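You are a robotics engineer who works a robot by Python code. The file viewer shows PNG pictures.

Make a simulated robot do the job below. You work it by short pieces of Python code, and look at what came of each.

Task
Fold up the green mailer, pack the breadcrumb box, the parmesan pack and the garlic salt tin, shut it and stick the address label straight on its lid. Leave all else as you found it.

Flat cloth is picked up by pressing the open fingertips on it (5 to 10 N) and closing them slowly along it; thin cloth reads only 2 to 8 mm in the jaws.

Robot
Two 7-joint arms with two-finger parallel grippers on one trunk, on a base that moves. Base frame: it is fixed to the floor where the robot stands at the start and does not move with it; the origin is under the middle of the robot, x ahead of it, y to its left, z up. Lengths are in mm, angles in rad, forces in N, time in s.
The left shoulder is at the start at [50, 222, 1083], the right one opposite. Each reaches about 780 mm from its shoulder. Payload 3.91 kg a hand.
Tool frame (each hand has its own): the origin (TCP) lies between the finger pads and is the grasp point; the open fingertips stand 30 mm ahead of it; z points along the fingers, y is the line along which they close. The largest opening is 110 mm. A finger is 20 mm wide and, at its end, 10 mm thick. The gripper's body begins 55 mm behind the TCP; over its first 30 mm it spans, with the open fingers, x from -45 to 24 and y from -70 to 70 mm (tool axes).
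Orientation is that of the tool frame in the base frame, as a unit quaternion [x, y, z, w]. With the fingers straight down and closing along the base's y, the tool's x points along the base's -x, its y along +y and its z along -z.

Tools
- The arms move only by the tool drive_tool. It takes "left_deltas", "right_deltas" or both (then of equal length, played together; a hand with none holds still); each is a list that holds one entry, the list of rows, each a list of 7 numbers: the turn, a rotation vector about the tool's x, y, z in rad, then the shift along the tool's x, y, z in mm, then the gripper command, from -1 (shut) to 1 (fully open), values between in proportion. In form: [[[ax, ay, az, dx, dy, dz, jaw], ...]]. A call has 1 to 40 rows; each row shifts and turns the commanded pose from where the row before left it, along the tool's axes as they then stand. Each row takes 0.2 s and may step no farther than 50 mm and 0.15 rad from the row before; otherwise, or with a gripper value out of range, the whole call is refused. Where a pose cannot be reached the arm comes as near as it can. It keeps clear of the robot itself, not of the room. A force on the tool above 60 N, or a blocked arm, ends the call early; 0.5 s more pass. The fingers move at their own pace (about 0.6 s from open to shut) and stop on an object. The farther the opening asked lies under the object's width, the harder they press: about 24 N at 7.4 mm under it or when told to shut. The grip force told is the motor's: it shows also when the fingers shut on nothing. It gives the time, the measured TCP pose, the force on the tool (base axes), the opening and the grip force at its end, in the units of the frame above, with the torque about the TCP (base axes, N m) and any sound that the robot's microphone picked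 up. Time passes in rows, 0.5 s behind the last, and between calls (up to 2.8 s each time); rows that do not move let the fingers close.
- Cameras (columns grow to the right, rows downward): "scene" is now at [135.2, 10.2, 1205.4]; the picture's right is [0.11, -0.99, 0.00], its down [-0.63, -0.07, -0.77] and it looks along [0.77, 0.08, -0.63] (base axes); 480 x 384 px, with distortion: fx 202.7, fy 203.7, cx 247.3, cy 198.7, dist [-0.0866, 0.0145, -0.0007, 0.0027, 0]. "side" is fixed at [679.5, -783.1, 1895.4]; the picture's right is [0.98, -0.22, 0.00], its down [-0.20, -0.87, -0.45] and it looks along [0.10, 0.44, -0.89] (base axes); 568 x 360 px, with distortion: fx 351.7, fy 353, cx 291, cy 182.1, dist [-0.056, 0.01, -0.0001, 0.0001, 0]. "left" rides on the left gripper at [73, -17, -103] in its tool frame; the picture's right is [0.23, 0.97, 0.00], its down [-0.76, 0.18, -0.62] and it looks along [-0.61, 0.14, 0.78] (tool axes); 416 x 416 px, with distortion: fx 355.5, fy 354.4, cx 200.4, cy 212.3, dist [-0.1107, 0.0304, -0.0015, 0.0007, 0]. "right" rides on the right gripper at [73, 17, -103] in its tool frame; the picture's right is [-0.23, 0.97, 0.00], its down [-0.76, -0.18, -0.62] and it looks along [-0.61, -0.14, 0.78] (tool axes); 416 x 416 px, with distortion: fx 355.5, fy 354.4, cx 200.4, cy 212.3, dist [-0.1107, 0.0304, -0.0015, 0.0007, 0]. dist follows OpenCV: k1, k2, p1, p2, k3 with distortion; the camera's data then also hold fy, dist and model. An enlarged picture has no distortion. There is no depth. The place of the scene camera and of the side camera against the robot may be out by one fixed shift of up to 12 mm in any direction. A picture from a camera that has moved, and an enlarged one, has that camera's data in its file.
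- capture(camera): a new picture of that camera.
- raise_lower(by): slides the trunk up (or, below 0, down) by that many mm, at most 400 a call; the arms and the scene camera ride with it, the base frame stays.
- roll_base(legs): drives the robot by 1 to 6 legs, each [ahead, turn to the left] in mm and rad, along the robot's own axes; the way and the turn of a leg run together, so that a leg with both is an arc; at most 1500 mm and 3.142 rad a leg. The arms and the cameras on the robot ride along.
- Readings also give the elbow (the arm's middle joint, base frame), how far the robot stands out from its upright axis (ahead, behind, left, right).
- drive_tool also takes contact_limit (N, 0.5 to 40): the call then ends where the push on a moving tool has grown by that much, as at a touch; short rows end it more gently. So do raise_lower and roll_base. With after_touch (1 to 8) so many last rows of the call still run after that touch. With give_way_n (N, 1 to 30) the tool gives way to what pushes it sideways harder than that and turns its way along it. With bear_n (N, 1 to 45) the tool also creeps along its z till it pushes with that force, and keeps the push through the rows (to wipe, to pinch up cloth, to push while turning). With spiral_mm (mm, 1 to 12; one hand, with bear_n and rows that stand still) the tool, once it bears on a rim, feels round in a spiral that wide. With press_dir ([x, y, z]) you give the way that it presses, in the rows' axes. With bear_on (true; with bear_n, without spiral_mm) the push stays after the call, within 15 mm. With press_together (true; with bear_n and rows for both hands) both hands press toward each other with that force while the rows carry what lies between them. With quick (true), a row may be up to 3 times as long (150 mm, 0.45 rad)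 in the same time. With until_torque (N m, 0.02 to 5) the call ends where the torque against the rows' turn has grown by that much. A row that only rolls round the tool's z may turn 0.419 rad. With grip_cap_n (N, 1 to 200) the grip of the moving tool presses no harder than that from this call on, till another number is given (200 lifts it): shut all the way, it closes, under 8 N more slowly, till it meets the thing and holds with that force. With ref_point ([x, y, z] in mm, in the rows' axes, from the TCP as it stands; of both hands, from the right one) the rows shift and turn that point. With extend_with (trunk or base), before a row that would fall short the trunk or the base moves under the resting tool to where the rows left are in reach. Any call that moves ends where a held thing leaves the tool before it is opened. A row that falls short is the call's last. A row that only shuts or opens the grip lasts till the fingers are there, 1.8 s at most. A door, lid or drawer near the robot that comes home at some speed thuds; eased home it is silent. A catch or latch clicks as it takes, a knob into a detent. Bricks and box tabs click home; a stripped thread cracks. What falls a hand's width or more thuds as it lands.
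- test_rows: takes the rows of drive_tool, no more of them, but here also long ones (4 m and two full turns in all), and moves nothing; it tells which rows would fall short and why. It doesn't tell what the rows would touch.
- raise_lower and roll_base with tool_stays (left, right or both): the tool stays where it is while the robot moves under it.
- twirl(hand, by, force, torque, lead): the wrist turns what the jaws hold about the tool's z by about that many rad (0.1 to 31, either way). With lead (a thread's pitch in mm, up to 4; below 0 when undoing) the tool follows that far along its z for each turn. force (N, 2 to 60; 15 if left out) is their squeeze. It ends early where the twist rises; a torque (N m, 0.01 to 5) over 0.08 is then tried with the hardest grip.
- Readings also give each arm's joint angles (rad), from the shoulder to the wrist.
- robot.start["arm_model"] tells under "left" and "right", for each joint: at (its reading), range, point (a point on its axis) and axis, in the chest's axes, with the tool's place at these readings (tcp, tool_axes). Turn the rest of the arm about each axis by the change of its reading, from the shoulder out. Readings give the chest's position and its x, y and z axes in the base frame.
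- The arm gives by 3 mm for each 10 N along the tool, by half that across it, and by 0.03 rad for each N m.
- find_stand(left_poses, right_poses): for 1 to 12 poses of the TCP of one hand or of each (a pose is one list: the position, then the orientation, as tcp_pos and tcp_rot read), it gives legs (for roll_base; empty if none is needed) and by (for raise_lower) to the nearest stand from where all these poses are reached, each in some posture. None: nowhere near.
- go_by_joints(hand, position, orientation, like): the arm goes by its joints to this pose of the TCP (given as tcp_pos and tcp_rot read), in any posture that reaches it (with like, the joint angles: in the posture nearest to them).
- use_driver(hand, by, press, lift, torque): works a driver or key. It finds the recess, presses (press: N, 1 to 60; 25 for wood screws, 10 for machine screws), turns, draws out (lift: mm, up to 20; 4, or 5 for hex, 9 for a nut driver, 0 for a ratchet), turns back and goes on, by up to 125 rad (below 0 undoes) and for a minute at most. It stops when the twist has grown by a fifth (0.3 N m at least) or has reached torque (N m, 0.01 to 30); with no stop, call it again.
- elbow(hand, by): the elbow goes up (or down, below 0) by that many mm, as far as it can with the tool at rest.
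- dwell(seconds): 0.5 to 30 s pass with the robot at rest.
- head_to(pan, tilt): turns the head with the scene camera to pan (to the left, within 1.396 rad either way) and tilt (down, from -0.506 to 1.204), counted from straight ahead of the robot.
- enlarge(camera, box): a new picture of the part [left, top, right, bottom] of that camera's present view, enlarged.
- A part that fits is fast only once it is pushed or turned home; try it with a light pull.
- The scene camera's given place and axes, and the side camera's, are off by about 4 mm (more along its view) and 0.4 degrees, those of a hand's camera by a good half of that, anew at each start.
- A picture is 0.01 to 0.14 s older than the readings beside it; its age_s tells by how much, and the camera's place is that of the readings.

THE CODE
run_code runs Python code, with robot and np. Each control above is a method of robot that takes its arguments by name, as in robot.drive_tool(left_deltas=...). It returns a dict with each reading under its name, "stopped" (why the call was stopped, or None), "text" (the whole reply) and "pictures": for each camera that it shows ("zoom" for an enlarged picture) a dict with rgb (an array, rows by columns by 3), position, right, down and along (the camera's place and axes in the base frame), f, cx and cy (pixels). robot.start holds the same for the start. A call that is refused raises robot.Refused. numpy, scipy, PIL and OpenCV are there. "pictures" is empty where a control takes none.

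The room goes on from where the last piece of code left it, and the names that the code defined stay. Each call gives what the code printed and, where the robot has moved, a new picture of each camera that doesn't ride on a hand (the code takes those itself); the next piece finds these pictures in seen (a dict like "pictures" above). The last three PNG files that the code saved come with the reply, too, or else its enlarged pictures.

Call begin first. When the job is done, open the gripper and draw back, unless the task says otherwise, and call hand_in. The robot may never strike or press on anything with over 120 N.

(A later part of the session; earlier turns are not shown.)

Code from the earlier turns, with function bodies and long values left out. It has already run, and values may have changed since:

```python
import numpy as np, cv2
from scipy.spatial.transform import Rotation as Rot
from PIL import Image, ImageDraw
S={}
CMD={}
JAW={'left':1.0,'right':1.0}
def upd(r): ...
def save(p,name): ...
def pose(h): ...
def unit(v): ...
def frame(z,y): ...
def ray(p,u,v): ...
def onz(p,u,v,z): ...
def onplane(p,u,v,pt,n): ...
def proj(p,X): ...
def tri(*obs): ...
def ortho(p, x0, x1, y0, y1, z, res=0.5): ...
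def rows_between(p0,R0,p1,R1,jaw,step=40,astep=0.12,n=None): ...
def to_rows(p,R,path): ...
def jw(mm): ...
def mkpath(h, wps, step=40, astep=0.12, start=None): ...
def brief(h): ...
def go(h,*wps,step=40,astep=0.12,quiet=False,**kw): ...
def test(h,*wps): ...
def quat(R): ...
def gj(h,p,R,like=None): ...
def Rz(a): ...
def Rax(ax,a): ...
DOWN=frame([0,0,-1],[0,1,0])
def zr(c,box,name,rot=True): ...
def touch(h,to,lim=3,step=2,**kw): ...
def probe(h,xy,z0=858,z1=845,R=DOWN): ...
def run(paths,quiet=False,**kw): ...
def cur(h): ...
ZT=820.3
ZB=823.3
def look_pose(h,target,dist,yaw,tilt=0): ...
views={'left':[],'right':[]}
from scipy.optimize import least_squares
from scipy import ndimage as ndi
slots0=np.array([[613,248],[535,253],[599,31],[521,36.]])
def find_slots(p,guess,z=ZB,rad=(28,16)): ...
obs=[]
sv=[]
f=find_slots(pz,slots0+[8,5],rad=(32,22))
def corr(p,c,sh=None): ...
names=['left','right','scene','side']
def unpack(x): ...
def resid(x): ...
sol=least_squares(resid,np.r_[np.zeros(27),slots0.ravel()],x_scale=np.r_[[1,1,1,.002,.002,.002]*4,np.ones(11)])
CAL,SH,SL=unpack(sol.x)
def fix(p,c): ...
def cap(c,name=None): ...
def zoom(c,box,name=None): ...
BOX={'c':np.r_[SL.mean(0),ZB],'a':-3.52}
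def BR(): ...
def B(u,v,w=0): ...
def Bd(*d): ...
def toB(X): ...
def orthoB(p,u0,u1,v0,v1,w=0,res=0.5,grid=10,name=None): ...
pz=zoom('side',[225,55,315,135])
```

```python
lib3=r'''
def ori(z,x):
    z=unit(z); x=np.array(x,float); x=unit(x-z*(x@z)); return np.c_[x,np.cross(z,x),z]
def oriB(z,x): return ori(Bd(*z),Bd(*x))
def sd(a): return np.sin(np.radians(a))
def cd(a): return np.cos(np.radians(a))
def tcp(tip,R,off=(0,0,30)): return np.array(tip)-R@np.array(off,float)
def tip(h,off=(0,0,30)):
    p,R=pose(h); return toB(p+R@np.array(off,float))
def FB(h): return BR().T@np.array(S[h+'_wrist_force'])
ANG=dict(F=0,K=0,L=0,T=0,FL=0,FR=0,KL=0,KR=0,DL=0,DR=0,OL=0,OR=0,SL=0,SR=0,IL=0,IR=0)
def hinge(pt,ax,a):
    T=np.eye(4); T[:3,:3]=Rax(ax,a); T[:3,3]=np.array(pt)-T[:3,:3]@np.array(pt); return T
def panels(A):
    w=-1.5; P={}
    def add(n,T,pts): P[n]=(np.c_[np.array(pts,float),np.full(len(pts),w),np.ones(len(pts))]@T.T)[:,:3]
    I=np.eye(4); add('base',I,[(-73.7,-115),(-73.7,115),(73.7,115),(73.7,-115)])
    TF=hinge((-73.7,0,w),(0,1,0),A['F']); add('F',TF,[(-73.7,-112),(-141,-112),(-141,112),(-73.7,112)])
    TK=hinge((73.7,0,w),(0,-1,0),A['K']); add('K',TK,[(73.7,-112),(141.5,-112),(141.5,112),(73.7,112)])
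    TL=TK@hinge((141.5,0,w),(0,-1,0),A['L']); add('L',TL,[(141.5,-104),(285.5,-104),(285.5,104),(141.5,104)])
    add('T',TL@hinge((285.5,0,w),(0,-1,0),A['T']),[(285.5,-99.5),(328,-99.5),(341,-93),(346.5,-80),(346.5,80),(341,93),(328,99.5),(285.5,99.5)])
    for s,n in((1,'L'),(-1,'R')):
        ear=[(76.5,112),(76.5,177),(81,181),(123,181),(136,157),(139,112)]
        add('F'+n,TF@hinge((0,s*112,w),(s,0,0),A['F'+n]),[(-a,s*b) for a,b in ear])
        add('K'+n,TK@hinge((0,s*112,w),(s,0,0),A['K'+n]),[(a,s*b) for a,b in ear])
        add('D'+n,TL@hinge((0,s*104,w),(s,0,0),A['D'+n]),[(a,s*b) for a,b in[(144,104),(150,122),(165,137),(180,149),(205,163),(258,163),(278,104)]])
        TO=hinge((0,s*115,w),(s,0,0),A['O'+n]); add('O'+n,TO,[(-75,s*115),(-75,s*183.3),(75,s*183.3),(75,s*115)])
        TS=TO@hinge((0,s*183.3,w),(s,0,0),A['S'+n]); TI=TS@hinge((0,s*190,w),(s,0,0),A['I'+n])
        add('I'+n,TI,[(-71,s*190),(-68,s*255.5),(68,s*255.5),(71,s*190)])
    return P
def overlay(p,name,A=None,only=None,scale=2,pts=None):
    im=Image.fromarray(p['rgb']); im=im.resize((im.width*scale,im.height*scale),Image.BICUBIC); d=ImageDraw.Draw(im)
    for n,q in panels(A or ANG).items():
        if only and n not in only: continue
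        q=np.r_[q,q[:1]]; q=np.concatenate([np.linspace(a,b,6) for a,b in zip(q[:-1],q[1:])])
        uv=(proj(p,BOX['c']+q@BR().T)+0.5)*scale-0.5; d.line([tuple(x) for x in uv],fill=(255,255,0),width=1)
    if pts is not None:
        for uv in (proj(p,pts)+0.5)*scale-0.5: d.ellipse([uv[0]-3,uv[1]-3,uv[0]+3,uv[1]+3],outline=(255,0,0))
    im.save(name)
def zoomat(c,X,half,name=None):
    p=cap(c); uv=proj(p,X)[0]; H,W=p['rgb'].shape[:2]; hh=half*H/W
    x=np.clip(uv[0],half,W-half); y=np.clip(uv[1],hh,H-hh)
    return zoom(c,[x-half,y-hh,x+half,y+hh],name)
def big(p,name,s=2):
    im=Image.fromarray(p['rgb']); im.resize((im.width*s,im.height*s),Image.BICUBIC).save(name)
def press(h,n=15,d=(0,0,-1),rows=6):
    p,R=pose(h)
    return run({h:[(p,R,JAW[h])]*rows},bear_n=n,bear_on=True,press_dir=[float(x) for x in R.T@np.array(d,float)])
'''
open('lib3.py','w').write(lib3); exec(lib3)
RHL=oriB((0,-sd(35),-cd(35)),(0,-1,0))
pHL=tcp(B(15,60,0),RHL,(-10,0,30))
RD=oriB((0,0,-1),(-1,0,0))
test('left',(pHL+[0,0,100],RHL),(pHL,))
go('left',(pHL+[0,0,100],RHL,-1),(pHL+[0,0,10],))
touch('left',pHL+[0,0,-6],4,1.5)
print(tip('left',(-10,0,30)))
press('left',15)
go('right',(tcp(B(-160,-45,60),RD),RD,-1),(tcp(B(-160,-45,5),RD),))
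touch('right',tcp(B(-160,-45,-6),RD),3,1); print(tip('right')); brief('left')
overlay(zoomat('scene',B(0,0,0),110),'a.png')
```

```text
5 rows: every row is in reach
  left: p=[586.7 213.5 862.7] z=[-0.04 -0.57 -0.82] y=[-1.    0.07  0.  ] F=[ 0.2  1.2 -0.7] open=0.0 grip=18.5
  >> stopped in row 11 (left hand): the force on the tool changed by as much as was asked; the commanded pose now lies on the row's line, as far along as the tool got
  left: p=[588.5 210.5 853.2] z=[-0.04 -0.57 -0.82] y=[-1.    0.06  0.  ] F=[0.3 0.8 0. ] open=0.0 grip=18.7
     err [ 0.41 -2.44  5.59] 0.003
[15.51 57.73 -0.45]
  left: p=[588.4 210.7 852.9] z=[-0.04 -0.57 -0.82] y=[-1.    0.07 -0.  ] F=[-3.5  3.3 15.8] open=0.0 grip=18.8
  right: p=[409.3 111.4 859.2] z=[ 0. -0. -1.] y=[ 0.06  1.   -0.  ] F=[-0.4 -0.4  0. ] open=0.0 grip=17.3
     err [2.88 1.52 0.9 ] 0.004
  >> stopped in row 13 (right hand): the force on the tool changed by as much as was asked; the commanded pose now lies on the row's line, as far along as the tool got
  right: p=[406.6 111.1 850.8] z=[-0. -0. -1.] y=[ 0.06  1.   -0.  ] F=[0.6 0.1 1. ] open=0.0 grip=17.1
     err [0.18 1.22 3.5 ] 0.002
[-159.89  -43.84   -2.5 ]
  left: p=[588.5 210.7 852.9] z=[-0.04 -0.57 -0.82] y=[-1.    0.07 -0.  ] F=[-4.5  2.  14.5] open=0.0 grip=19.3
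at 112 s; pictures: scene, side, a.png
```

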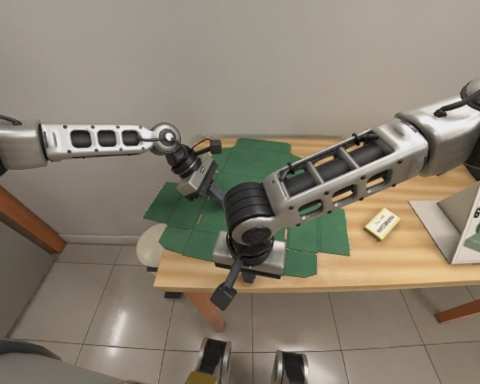

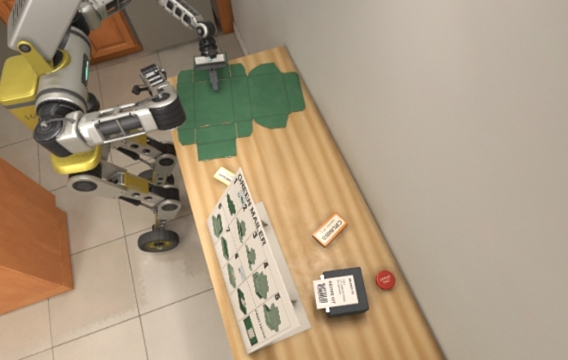

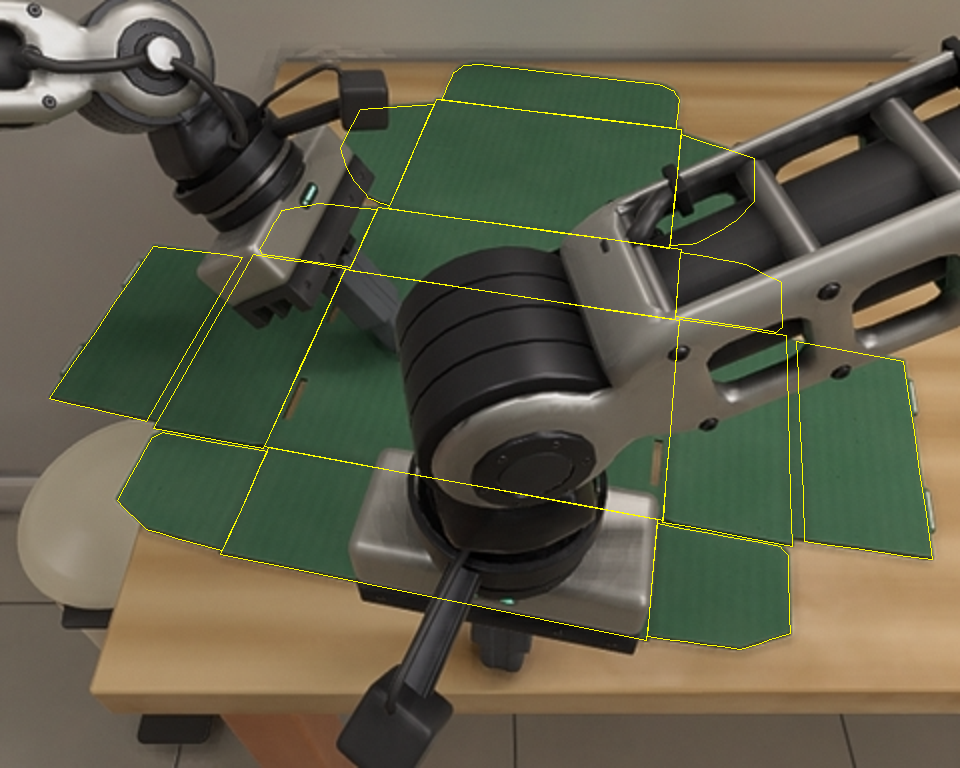

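```python
touch('right',tcp(B(-146,-45,-2.3),RD),4,1); print(tip('right'))
t=tip('right')
go('right',(tcp(B(t[0]+1.2,t[1],t[2]),RD),RD,-1,3)); print(tip('right'),FB('right'),FB('left'))
p=zoomat('left',B(-135,-45,0),70); big(p,'a.png')
```

```text
>> stopped in row 8 (right hand): the force on the tool changed by as much as was asked; the commanded pose now lies on the row's line, as far along as the tool got
  right: p=[413.4 107.4 850.2] z=[-0. -0. -1.] y=[ 0.06  1.   -0.  ] F=[0.2 0.2 1.4] open=0.0 grip=16.9
     err [-7.   -1.62 -0.8 ] 0.0
[-152.88  -47.11   -3.1 ]
  right: p=[413.4 107.4 850.2] z=[ 0. -0. -1.] y=[ 0.06  1.   -0.  ] F=[-2.7 -1.4  2.6] open=0.0 grip=16.2
[-152.82  -47.11   -3.1 ] [-2.61 -1.56  2.6 ] [-2.95  2.42 15.3 ]
at 115 s; pictures: scene, side, a.png
```

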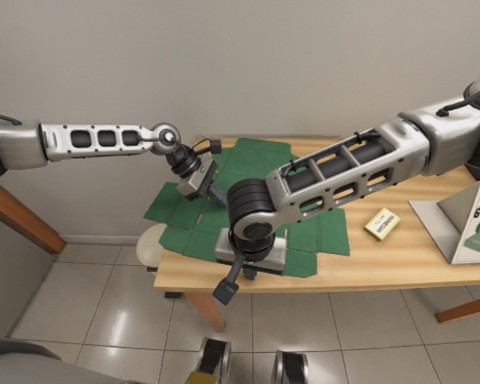

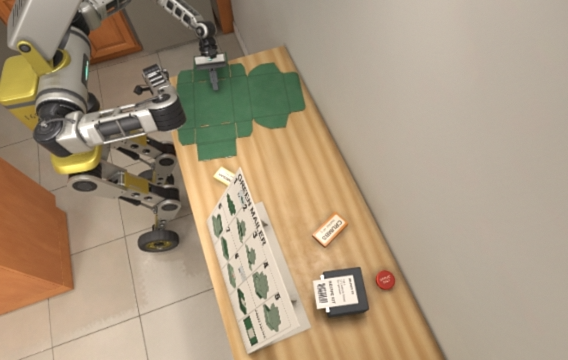

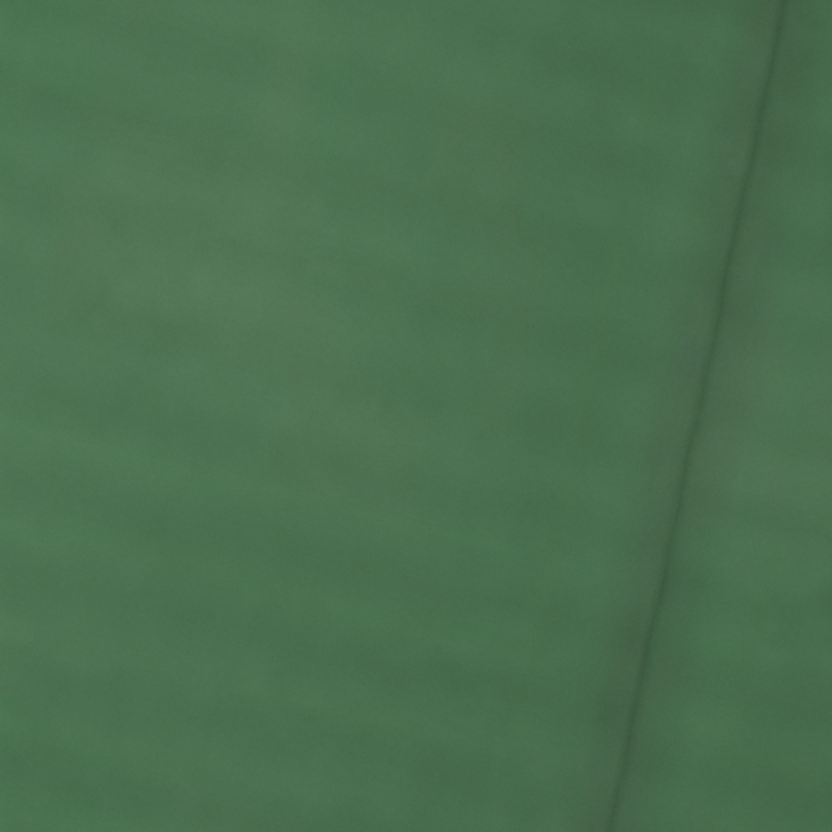

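```python
def rel(h,d,n=1,hold=2,dR=None,**kw):
    p,R=pose(h); q=p+Bd(*d); Q=R if dR is None else dR@R
    path=rows_between(p,R,q,Q,JAW[h],n=n)+[(q,Q,JAW[h])]*hold
    r=run({h:path},quiet=True,**kw); print(h,'tip',tip(h),'F',FB(h)); return r
rel('right',(0,0,1.0))
for i in range(4):
    rel('right',(1,0,0))
    if FB('right')[0]<-4: break
print(FB('left'),tip('left'))
p=zoomat('right',B(-135,-45,0),100); big(p,'a.png')
```

```text
right tip [-151.65  -45.58   -2.8 ] F [ 0.39  0.22 -1.1 ]
right tip [-151.75  -45.58   -2.7 ] F [0.59 0.24 0.5 ]
right tip [-151.79  -45.88   -3.2 ] F [-1.94  0.58  0.2 ]
right tip [-151.48  -45.46   -3.2 ] F [-2.6  -0.16  0.2 ]
right tip [-149.72  -44.75   -2.7 ] F [-2.79 -0.27  0.6 ]
[-2.31  1.76 14.4 ] [17.06 51.95  5.22]
at 119 s; pictures: scene, side, a.png
```

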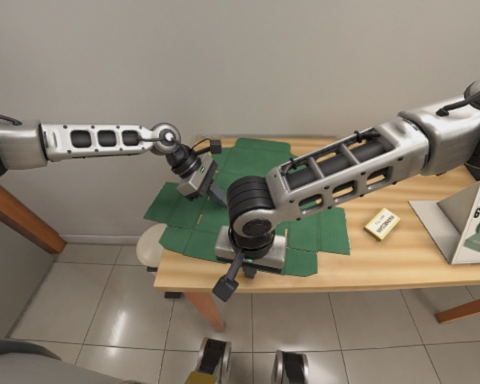

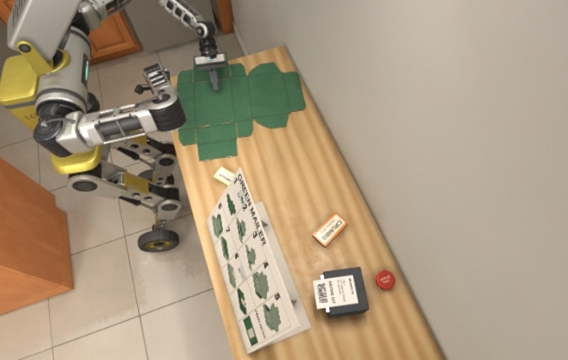

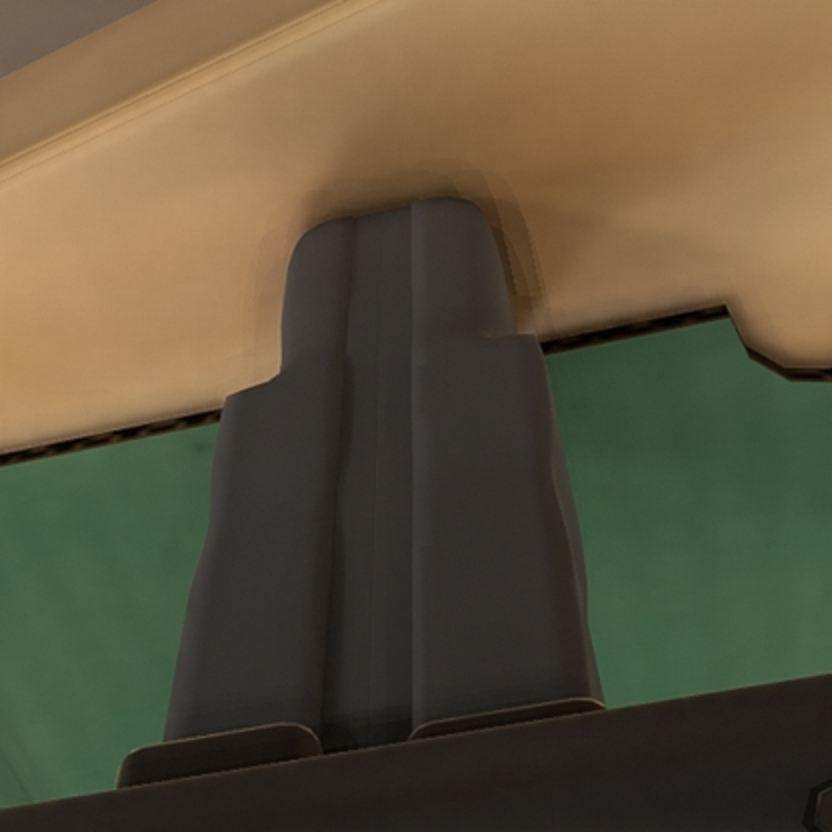

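```python
t=tip('right'); r0=67.3
wps=[(tcp(B(t[0]+2,t[1],t[2]),RD),RD,-1,3)]
for th in (3,6,9,12,15,18):
    wps.append((tcp(B(t[0]+2.5+r0*(1-cd(th)),t[1],t[2]+r0*sd(th)),RD),RD,-1,1))
wps.append((None,None,None,2))
go('right',*wps); print(tip('right'),FB('right'),tip('left'),FB('left'))
p=zoomat('right',B(-135,-45,0),150); big(p,'a.png')
overlay(zoomat('scene',B(-50,0,0),110),'b.png')
```

```text
right: p=[423.3 107.2 872.6] z=[ 0. -0. -1.] y=[0.07 1.   0.  ] F=[ 0.7  0.5 -0.4] open=0.0 grip=17.0
[-142.87  -46.64   19.3 ] [ 0.67  0.54 -0.4 ] [17.83 51.13  5.5 ] [-2.19  1.37 13.9 ]
at 121 s; pictures: scene, side, a.png, b.png
```

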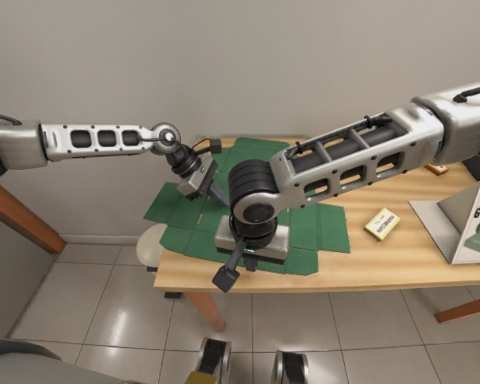

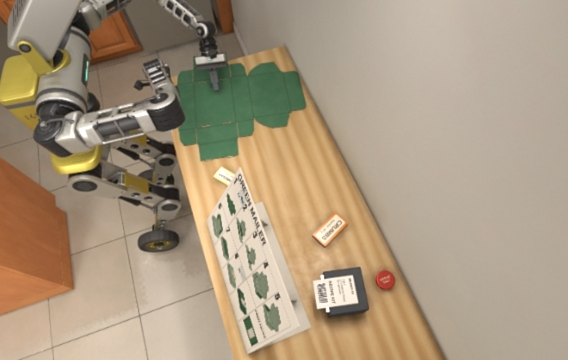

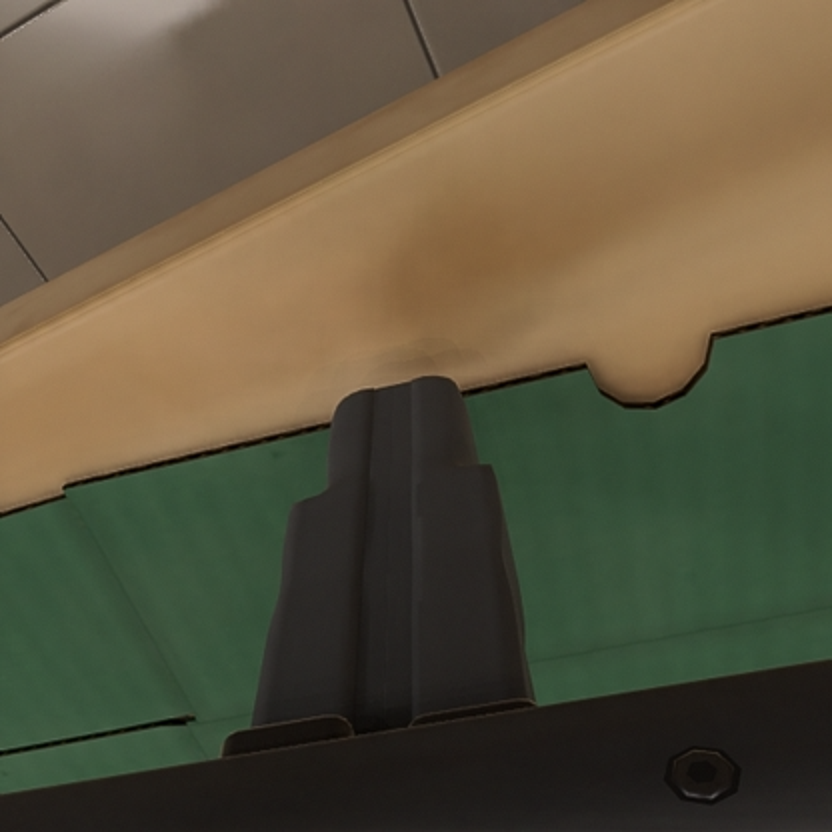

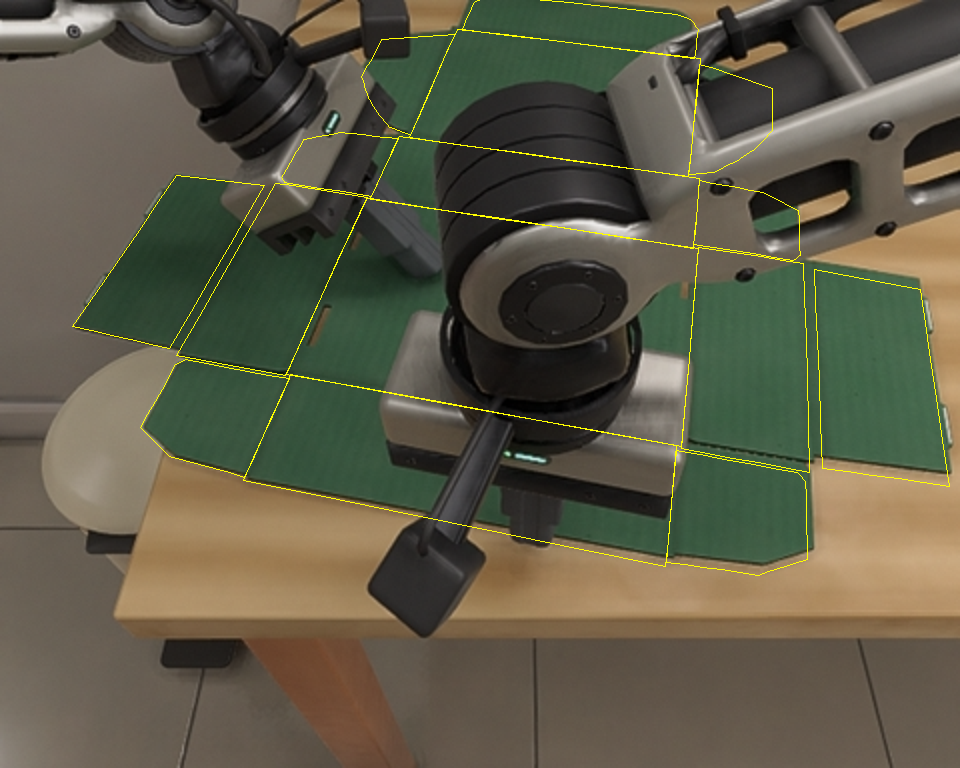

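```python
SLB=np.array([[39,108.7],[-39,108.7],[39,-108.7],[-39,-108.7]])
def fit_box_slots(pics,rad=(30,20)):
    g=np.array([B(u,v)[:2] for u,v in SLB]); a=[];b=[]
    for p in pics:
        for k,uv,X in find_slots(p,g,rad=rad): a.append(SLB[k]); b.append(X[:2])
    a=np.array(a);b=np.array(b)
    if len(a)<2: print('too few',len(a)); return
    f=lambda x:(a@Rz(x[2])[:2,:2].T+x[:2]-b).ravel()
    s=least_squares(f,[*BOX['c'][:2],BOX['a']]); BOX['c']=np.r_[s.x[:2],ZB]; BOX['a']=s.x[2]
    print('box',s.x,len(a),'rms',np.sqrt(np.mean(s.fun**2)))
go('right',([400,-60,900],))
p,R=pose('left'); go('left',(p+[0,0,25],R,-1),(p+[30,0,40],R,1))
fit_box_slots([zoomat('scene',B(0,0,0),65),zoomat('side',B(0,0,0),50)])
RHL=oriB((0,-sd(35),-cd(35)),(0,-1,0)); RD=oriB((0,0,-1),(-1,0,0))
pHL=tcp(B(70,50,0),RHL,(-10,0,30))
go('left',(pHL+[0,0,10],RHL,1))
touch('left',pHL+[0,0,-6],4,1.5)
press('left',20); print(S['left_wrist_torque'])
overlay(zoomat('scene',B(0,0,0),110),'a.png')
```

```text
right: p=[401.3 -60.4 896.9] z=[ 0.01  0.   -1.  ] y=[0.06 1.   0.  ] F=[-0.7  0.   0.2] open=0.0 grip=16.7
     err [ 1.3 -0.4 -3.1] 0.003
  left: p=[619.9 210.8 884.3] z=[-0.04 -0.57 -0.82] y=[-1.    0.06 -0.  ] F=[ 0.4  0.  -0.5] open=109.7 grip=0.0
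     err [-0.6 -1.5 -8.9] 0.015
box [571.55 144.73  -2.58] 6 rms 0.15348652663961987
  left: p=[644.3 201.1 864.3] z=[-0.02 -0.58 -0.82] y=[-1.    0.04 -0.  ] F=[ 0.8 -0.1 -0.2] open=109.7 grip=0.1
  >> stopped in row 10 (left hand): the force on the tool changed by as much as was asked; the commanded pose now lies on the row's line, as far along as the tool got
  left: p=[643.2 202.1 853. ] z=[-0.02 -0.58 -0.82] y=[-1.    0.04 -0.  ] F=[-0.3  1.3  0.3] open=109.7 grip=0.0
     err [-0.94  1.56  5.39] 0.0
  left: p=[643.3 202.4 852.5] z=[-0.03 -0.58 -0.81] y=[-1.    0.05  0.  ] F=[-3.3  3.1 19.9] open=109.8 grip=0.4
[-0.09, 0.28, -0.02]
at 128 s; pictures: scene, side, a.png
```

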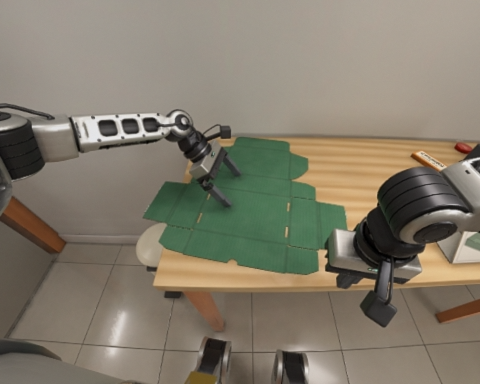

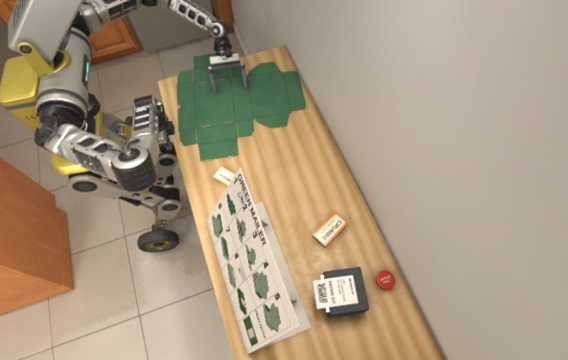

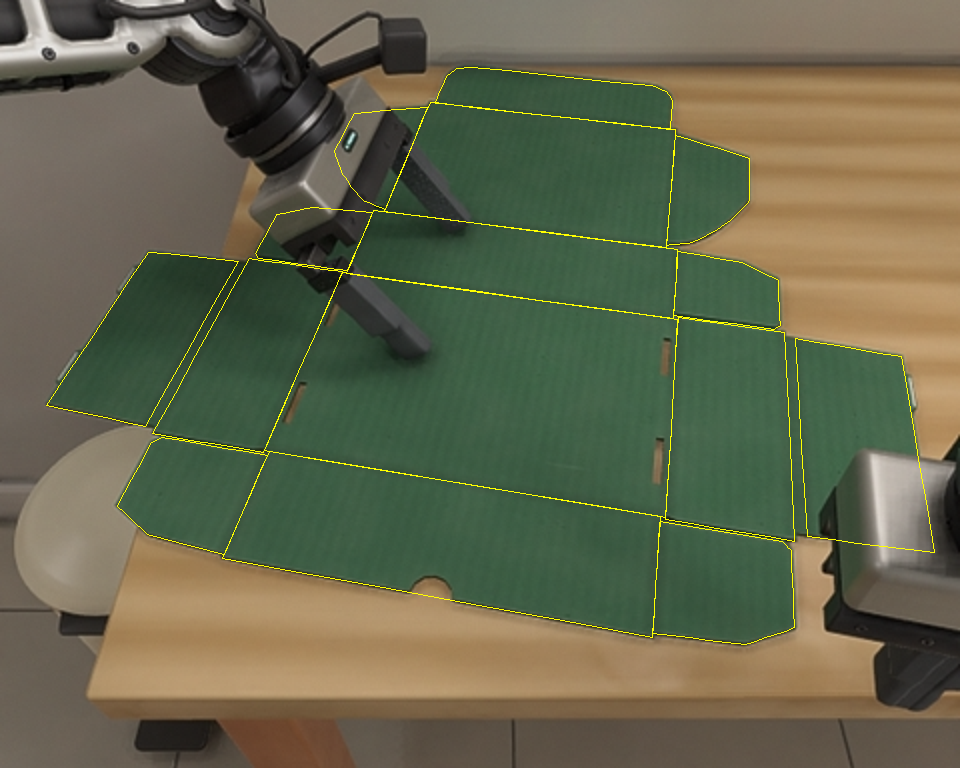

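```python
go('right',(tcp(B(-158,-30,40),RD),RD,-1),(tcp(B(-158,-30,4),RD),),quiet=True)
touch('right',tcp(B(-158,-30,-6),RD),3,1,quiet=True); print(tip('right'))
t=tip('right')
go('right',(tcp(B(-152,-30,-2.4),RD),RD,-1,4),(None,None,None,2),quiet=True); print(tip('right'),FB('right'))
p,R=pose('right')
run({'right':[(p,R,-1)]*6},bear_n=6,press_dir=[float(x) for x in R.T@Bd(1,0,0)]); print(tip('right'),FB('right'),tip('left'),FB('left'))
p,R=pose('right')
run({'right':[(p+Bd(67*(1-cd(th)),0,67*sd(th)),R,-1) for th in (0,0,1,2,3,4,6,8,10,12,14,14)]},bear_n=6,press_dir=[float(x) for x in R.T@Bd(1,0,0)]); print(tip('right'),FB('right'),tip('left'),FB('left'))
p=zoomat('right',B(-135,-30,0),150); big(p,'a.png')
overlay(zoomat('scene',B(-50,0,0),110),'b.png')
```

```text
>> stopped in row 11 (right hand): the force on the tool changed by as much as was asked; the commanded pose now lies on the row's line, as far along as the tool got
[-158.12  -30.16   -3.5 ]
[-151.22  -29.46   -2.6 ] [-0.97 -0.74  0.2 ]
  right: p=[420.3 121.3 852.3] z=[-0.01  0.   -1.  ] y=[0.04 1.   0.  ] F=[-6.4  0.9  0.2] open=0.0 grip=16.8
[-150.35  -30.15   -1.  ] [-6.43  0.61  0.2 ] [71.23 42.98  4.47] [-0.8   2.27 18.7 ]
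  right: p=[440.5 121.1 868.3] z=[ 0.  0. -1.] y=[0.04 1.   0.  ] F=[-0.6 -0.3 -0.3] open=0.0 grip=16.4
     err [18.21 -0.11 -0.21] 0.01
[-129.86  -29.49   15.  ] [-0.59 -0.33 -0.3 ] [71.44 42.98  4.48] [-1.52  2.63 19.  ]
at 138 s; pictures: scene, side, a.png, b.png
```

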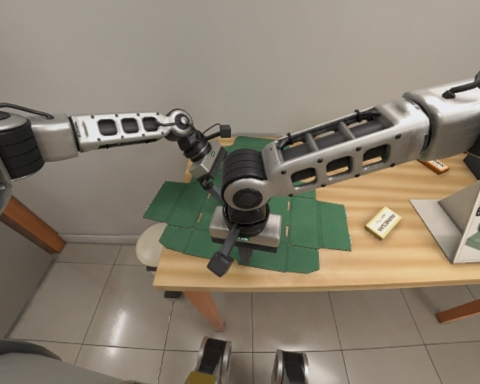

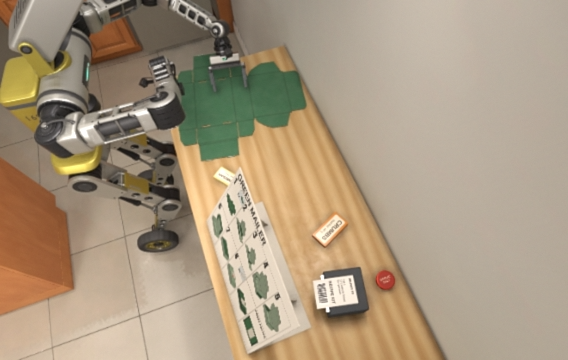

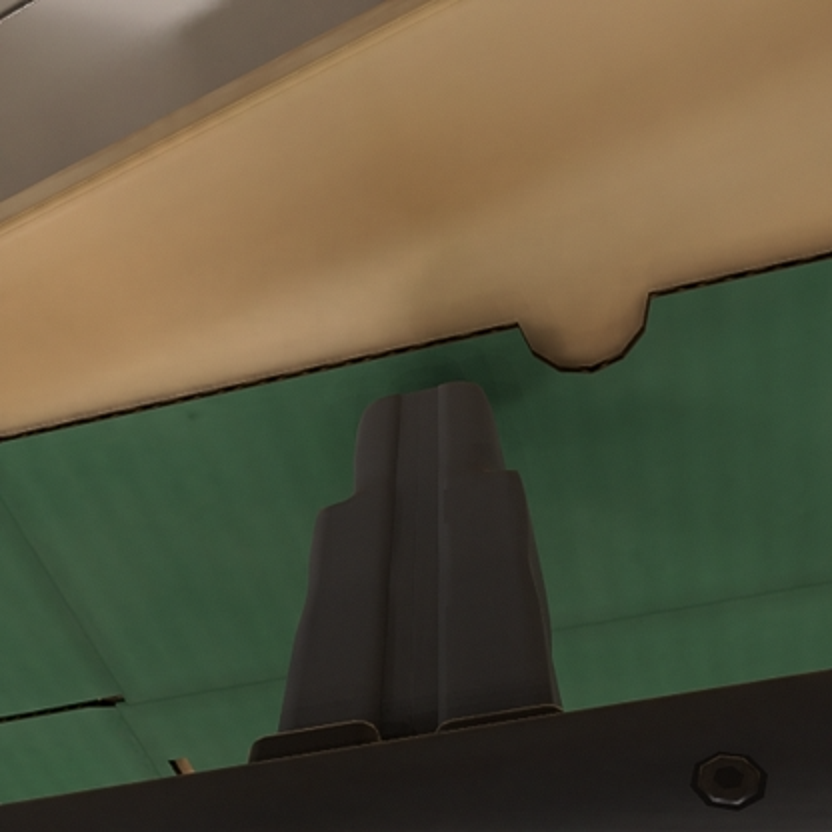

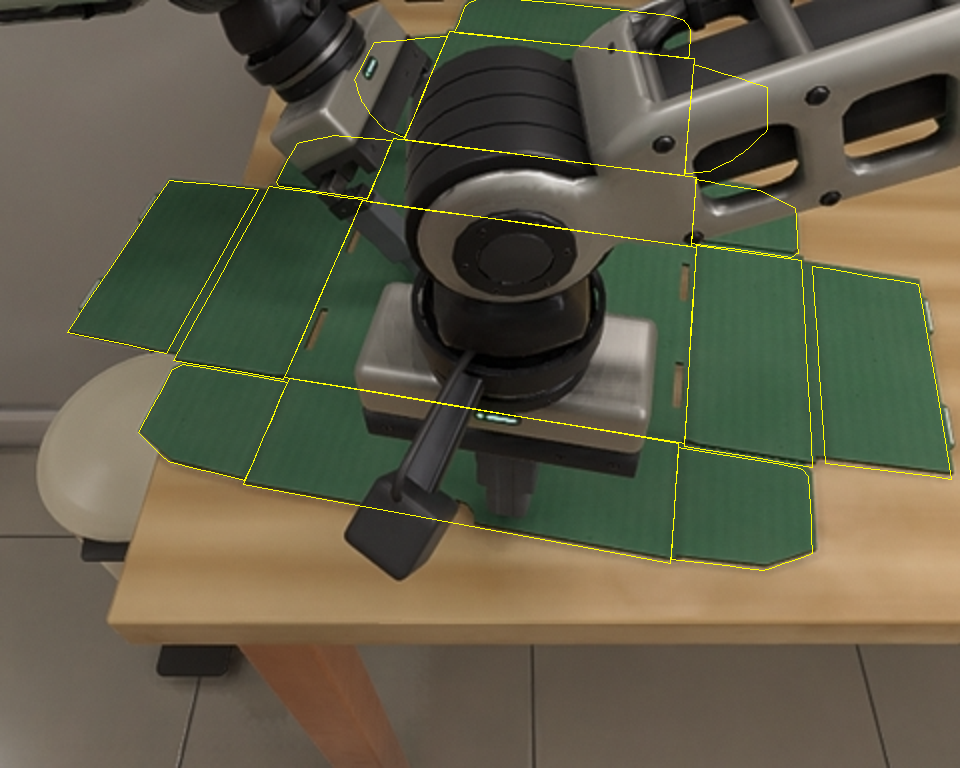

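```python
go('right',(tcp(B(-158,-30,20),RD),RD,-1),(tcp(B(-158,-30,4),RD),),quiet=True)
touch('right',tcp(B(-158,-30,-6),RD),3,1,quiet=True); print(tip('right'))
go('right',(tcp(B(-151,-30,-3),RD),RD,-1,4),(None,None,None,2),quiet=True); print(tip('right'),FB('right'))
p,R=pose('right')
run({'right':[(p,R,-1)]*8},bear_n=9,press_dir=[float(x) for x in R.T@unit(Bd(1,0,-0.45))]); print(tip('right'),FB('right'),tip('left'),FB('left'))
for i in range(3):
    rel('right',(1.0,0,1.5),n=2)
p=zoomat('right',B(-135,-30,0),150); big(p,'a.png')
```

```text
>> stopped in row 10 (right hand): the force on the tool changed by as much as was asked; the commanded pose now lies on the row's line, as far along as the tool got
[-157.94  -29.2    -3.4 ]
[-151.57  -30.51   -4.  ] [-0.21  0.29  0.8 ]
  right: p=[420.8 120.7 850.5] z=[-0.01  0.   -1.  ] y=[0.05 1.   0.  ] F=[-7.5 -0.9  4.1] open=0.0 grip=17.1
[-149.76  -30.73   -2.8 ] [-7.45 -1.24  4.1 ] [71.65 42.98  4.48] [-0.84  0.96 19.6 ]
right tip [-149.83  -30.69   -3.5 ] F [-8.38 -0.58  1.6 ]
right tip [-148.07  -31.5    -3.  ] F [-9.2  -2.52  0.3 ]
right tip [-147.13  -30.22   -1.3 ] F [-10.59  -2.58  -0.7 ]
at 147 s; pictures: scene, side, a.png
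```

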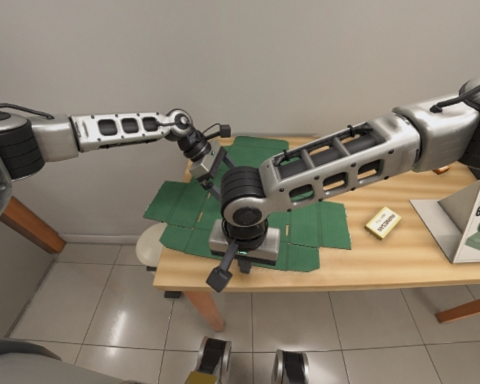

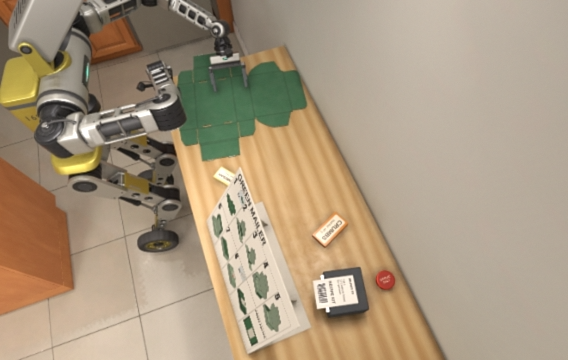

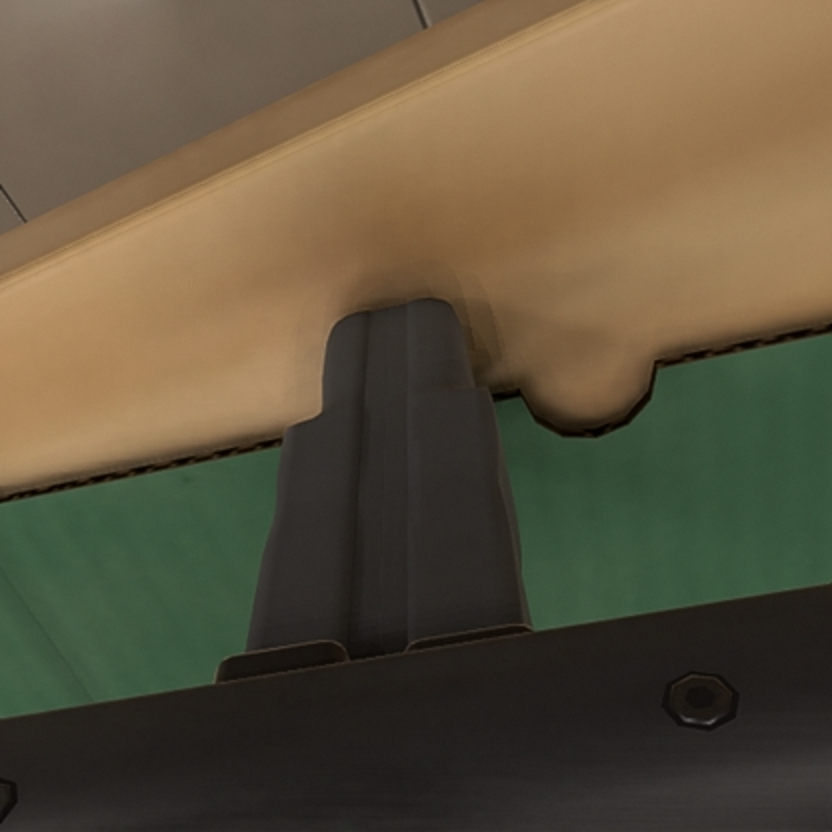

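```python
for i in range(4):
    rel('right',(0.3,0,2),n=2)
    if FB('right')[0]>-2: break
p=zoomat('right',B(-135,-30,0),150); big(p,'a.png'); print(tip('left'),FB('left'))
```

```text
right tip [-148.37  -30.24   -0.7 ] F [-8.57 -0.89 -1.2 ]
right tip [-140.95  -32.2     3.5 ] F [ 0.21 -0.29  0.3 ]
[72.85 43.01  5.5 ] [ 1.06  0.95 20.1 ]
at 149 s; pictures: scene, side, a.png
```

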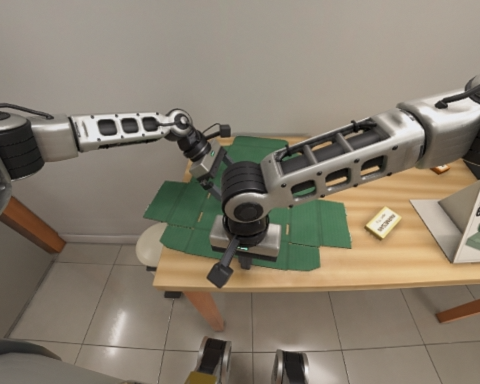

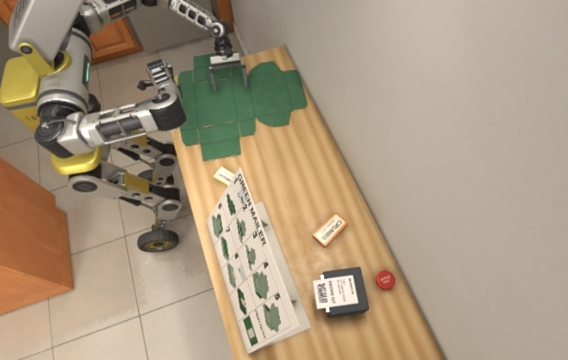

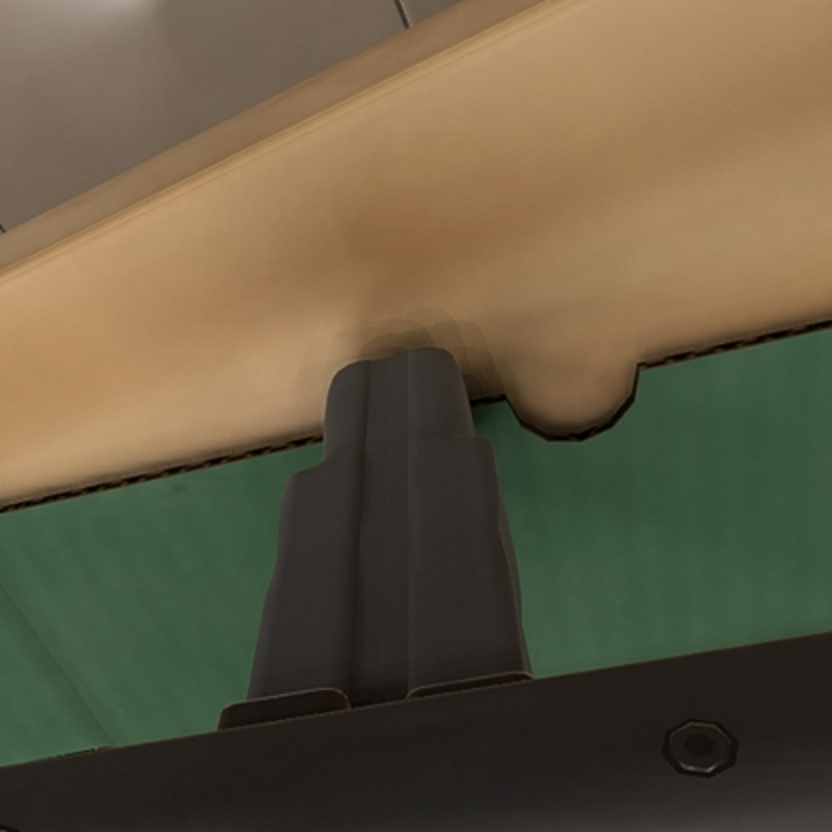

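```python
go('right',(tcp(B(-150,-40,60),RD),),([430,-120,960],))
ps=zoomat('side',[450,200,820],110); 
pc=zoomat('scene',[450,150,820],120)
fit_box_slots([zoomat('scene',B(0,0,0),65),zoomat('side',B(0,0,0),50)])
Image.fromarray(np.hstack([ortho(ps,330,730,0,400,ZT,0.5),ortho(pc,330,730,0,400,ZT,0.5)])).save('a.png')
p,R=pose('left')
run({'left':[(p,R,1)]*5},bear_n=10,press_dir=[float(x) for x in R.T@np.array([0,0,-1.])])
p,R=pose('left')
run({'left':rows_between(p,R,p+[-15,15,0],R,1,n=6)},bear_n=10,press_dir=[float(x) for x in R.T@np.array([0,0,-1.])])
fit_box_slots([zoomat('scene',B(0,0,0),65),zoomat('side',B(0,0,0),50)],rad=(45,30))
```

```text
right: p=[ 429.  -118.7  960.7] z=[ 0.  0. -1.] y=[0.05 1.   0.  ] F=[ 1.6  0.9 -0.9] open=0.0 grip=17.2
box [576.12 143.61  -1.53] 7 rms 0.17645456370970253
  left: p=[646.7 201.5 853.4] z=[-0.02 -0.58 -0.82] y=[-1.    0.04 -0.  ] F=[3.9 1.1 9. ] open=109.0 grip=0.0
  left: p=[630.7 213.7 853.3] z=[-0.02 -0.58 -0.81] y=[-1.    0.04 -0.  ] F=[ 2.2 -2.8  9.3] open=109.3 grip=0.0
     err [-1.  -2.8 -0.1] 0.01
box [560.36 148.56  -1.67] 7 rms 10.842529990407398
at 154 s; pictures: scene, side, a.png
```

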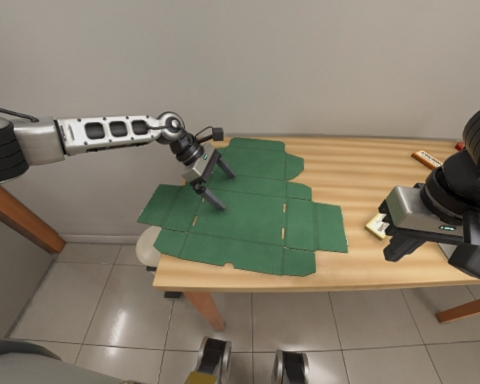

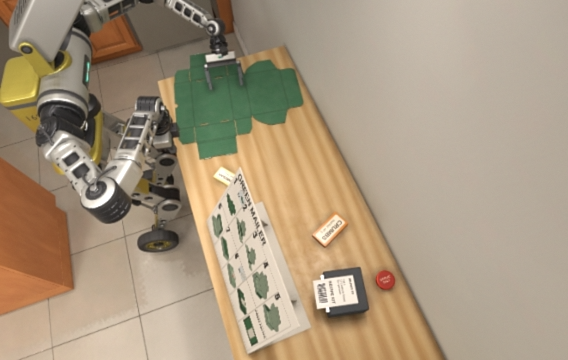

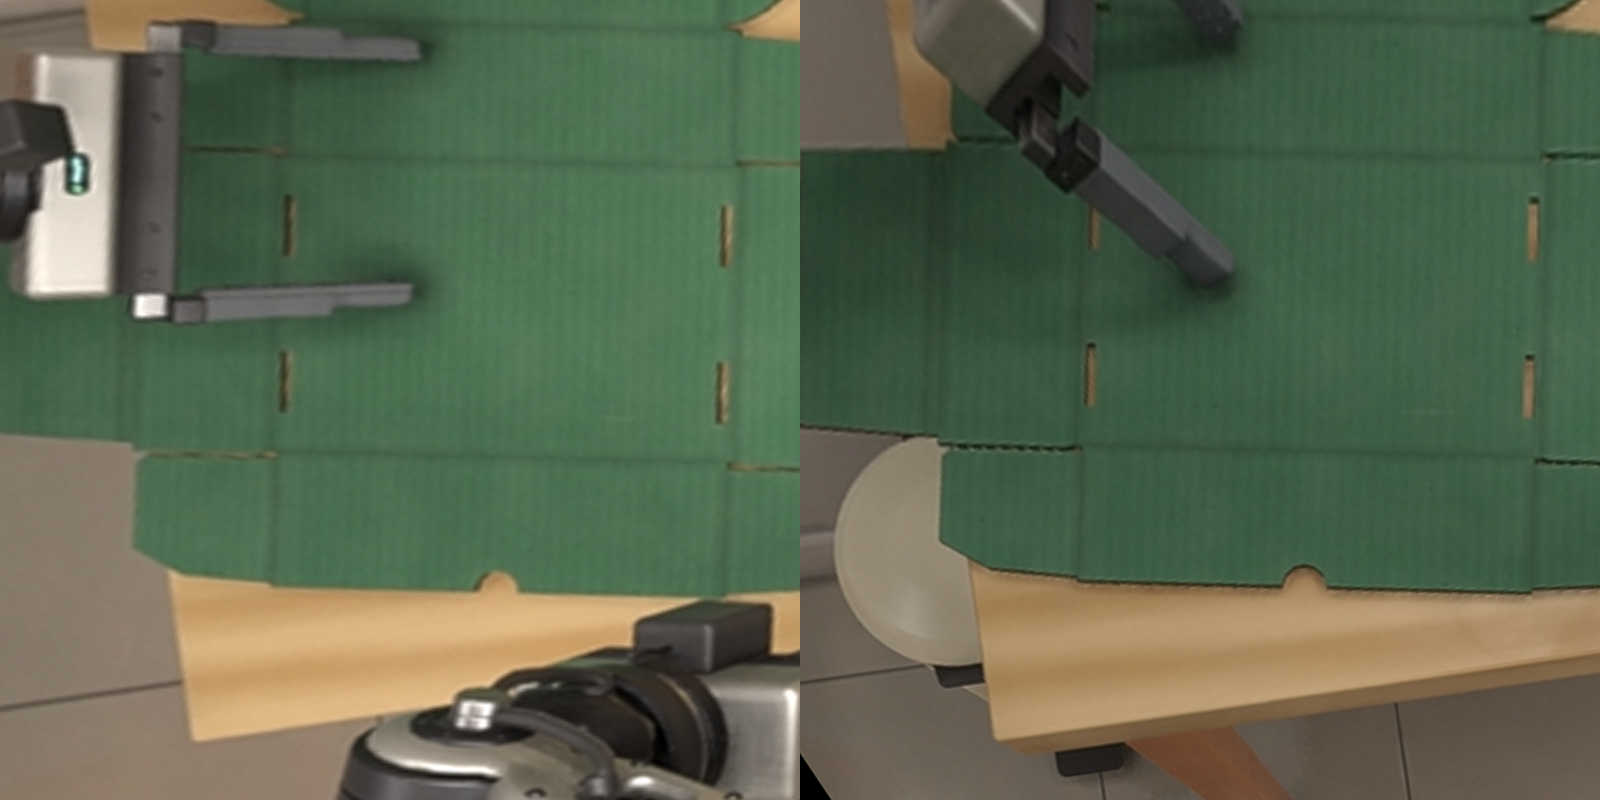

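```python
TC=np.array([360,302.5]); TA=8.1
def toT(X): return Rz(TA)[:2,:2].T@(np.array(X)[:2]-TC)
BOX['c']=np.array([560.5,155.8,ZB]); BOX['a']=-1.6
fit_box_slots([zoomat('scene',B(0,0,0),65),zoomat('side',B(0,0,0),50)],rad=(26,12))
def carry_path(h,c1,a1,n,dz=0):
    p,R=pose(h); pb=toB(p); Rb=BR().T@R; c0=BOX['c'].copy(); a0=BOX['a']; path=[]
    for i in range(1,n+1):
        s=i/n; c=c0+(np.r_[c1[:2],ZB]-c0)*s; a=a0+(a1-a0)*s
        path.append((c+Rz(a)@pb+[0,0,dz*s],Rz(a)@Rb,JAW[h]))
    return path
def drag(h,c1,a1,n=25,f=10):
    p,R=pose(h); path=carry_path(h,c1,a1,n); path+=[path[-1]]*2
    run({h:path},bear_n=f,press_dir=[float(x) for x in R.T@np.array([0,0,-1.])])
    BOX['c']=np.r_[c1[:2],ZB]; BOX['a']=a1
drag('left',[482,225],12)
fit_box_slots([zoomat('scene',B(0,0,0),80),zoomat('side',B(0,0,0),50)],rad=(30,14))
overlay(zoomat('scene',B(0,0,0),140),'a.png')
print(toT(B(125,92)),toT(B(-125,92)))
```

```text
box [563.5  153.93  -1.18] 7 rms 0.15680398574713178
  left: p=[533.1 300.3 853.6] z=[ 0.11 -0.57 -0.82] y=[-0.98 -0.19 -0.  ] F=[ 1.5 -1.9  9.1] open=109.2 grip=0.1
too few 0
[228.32   6.37] [-21.1  -10.63]
at 160 s; pictures: scene, side, a.png
```

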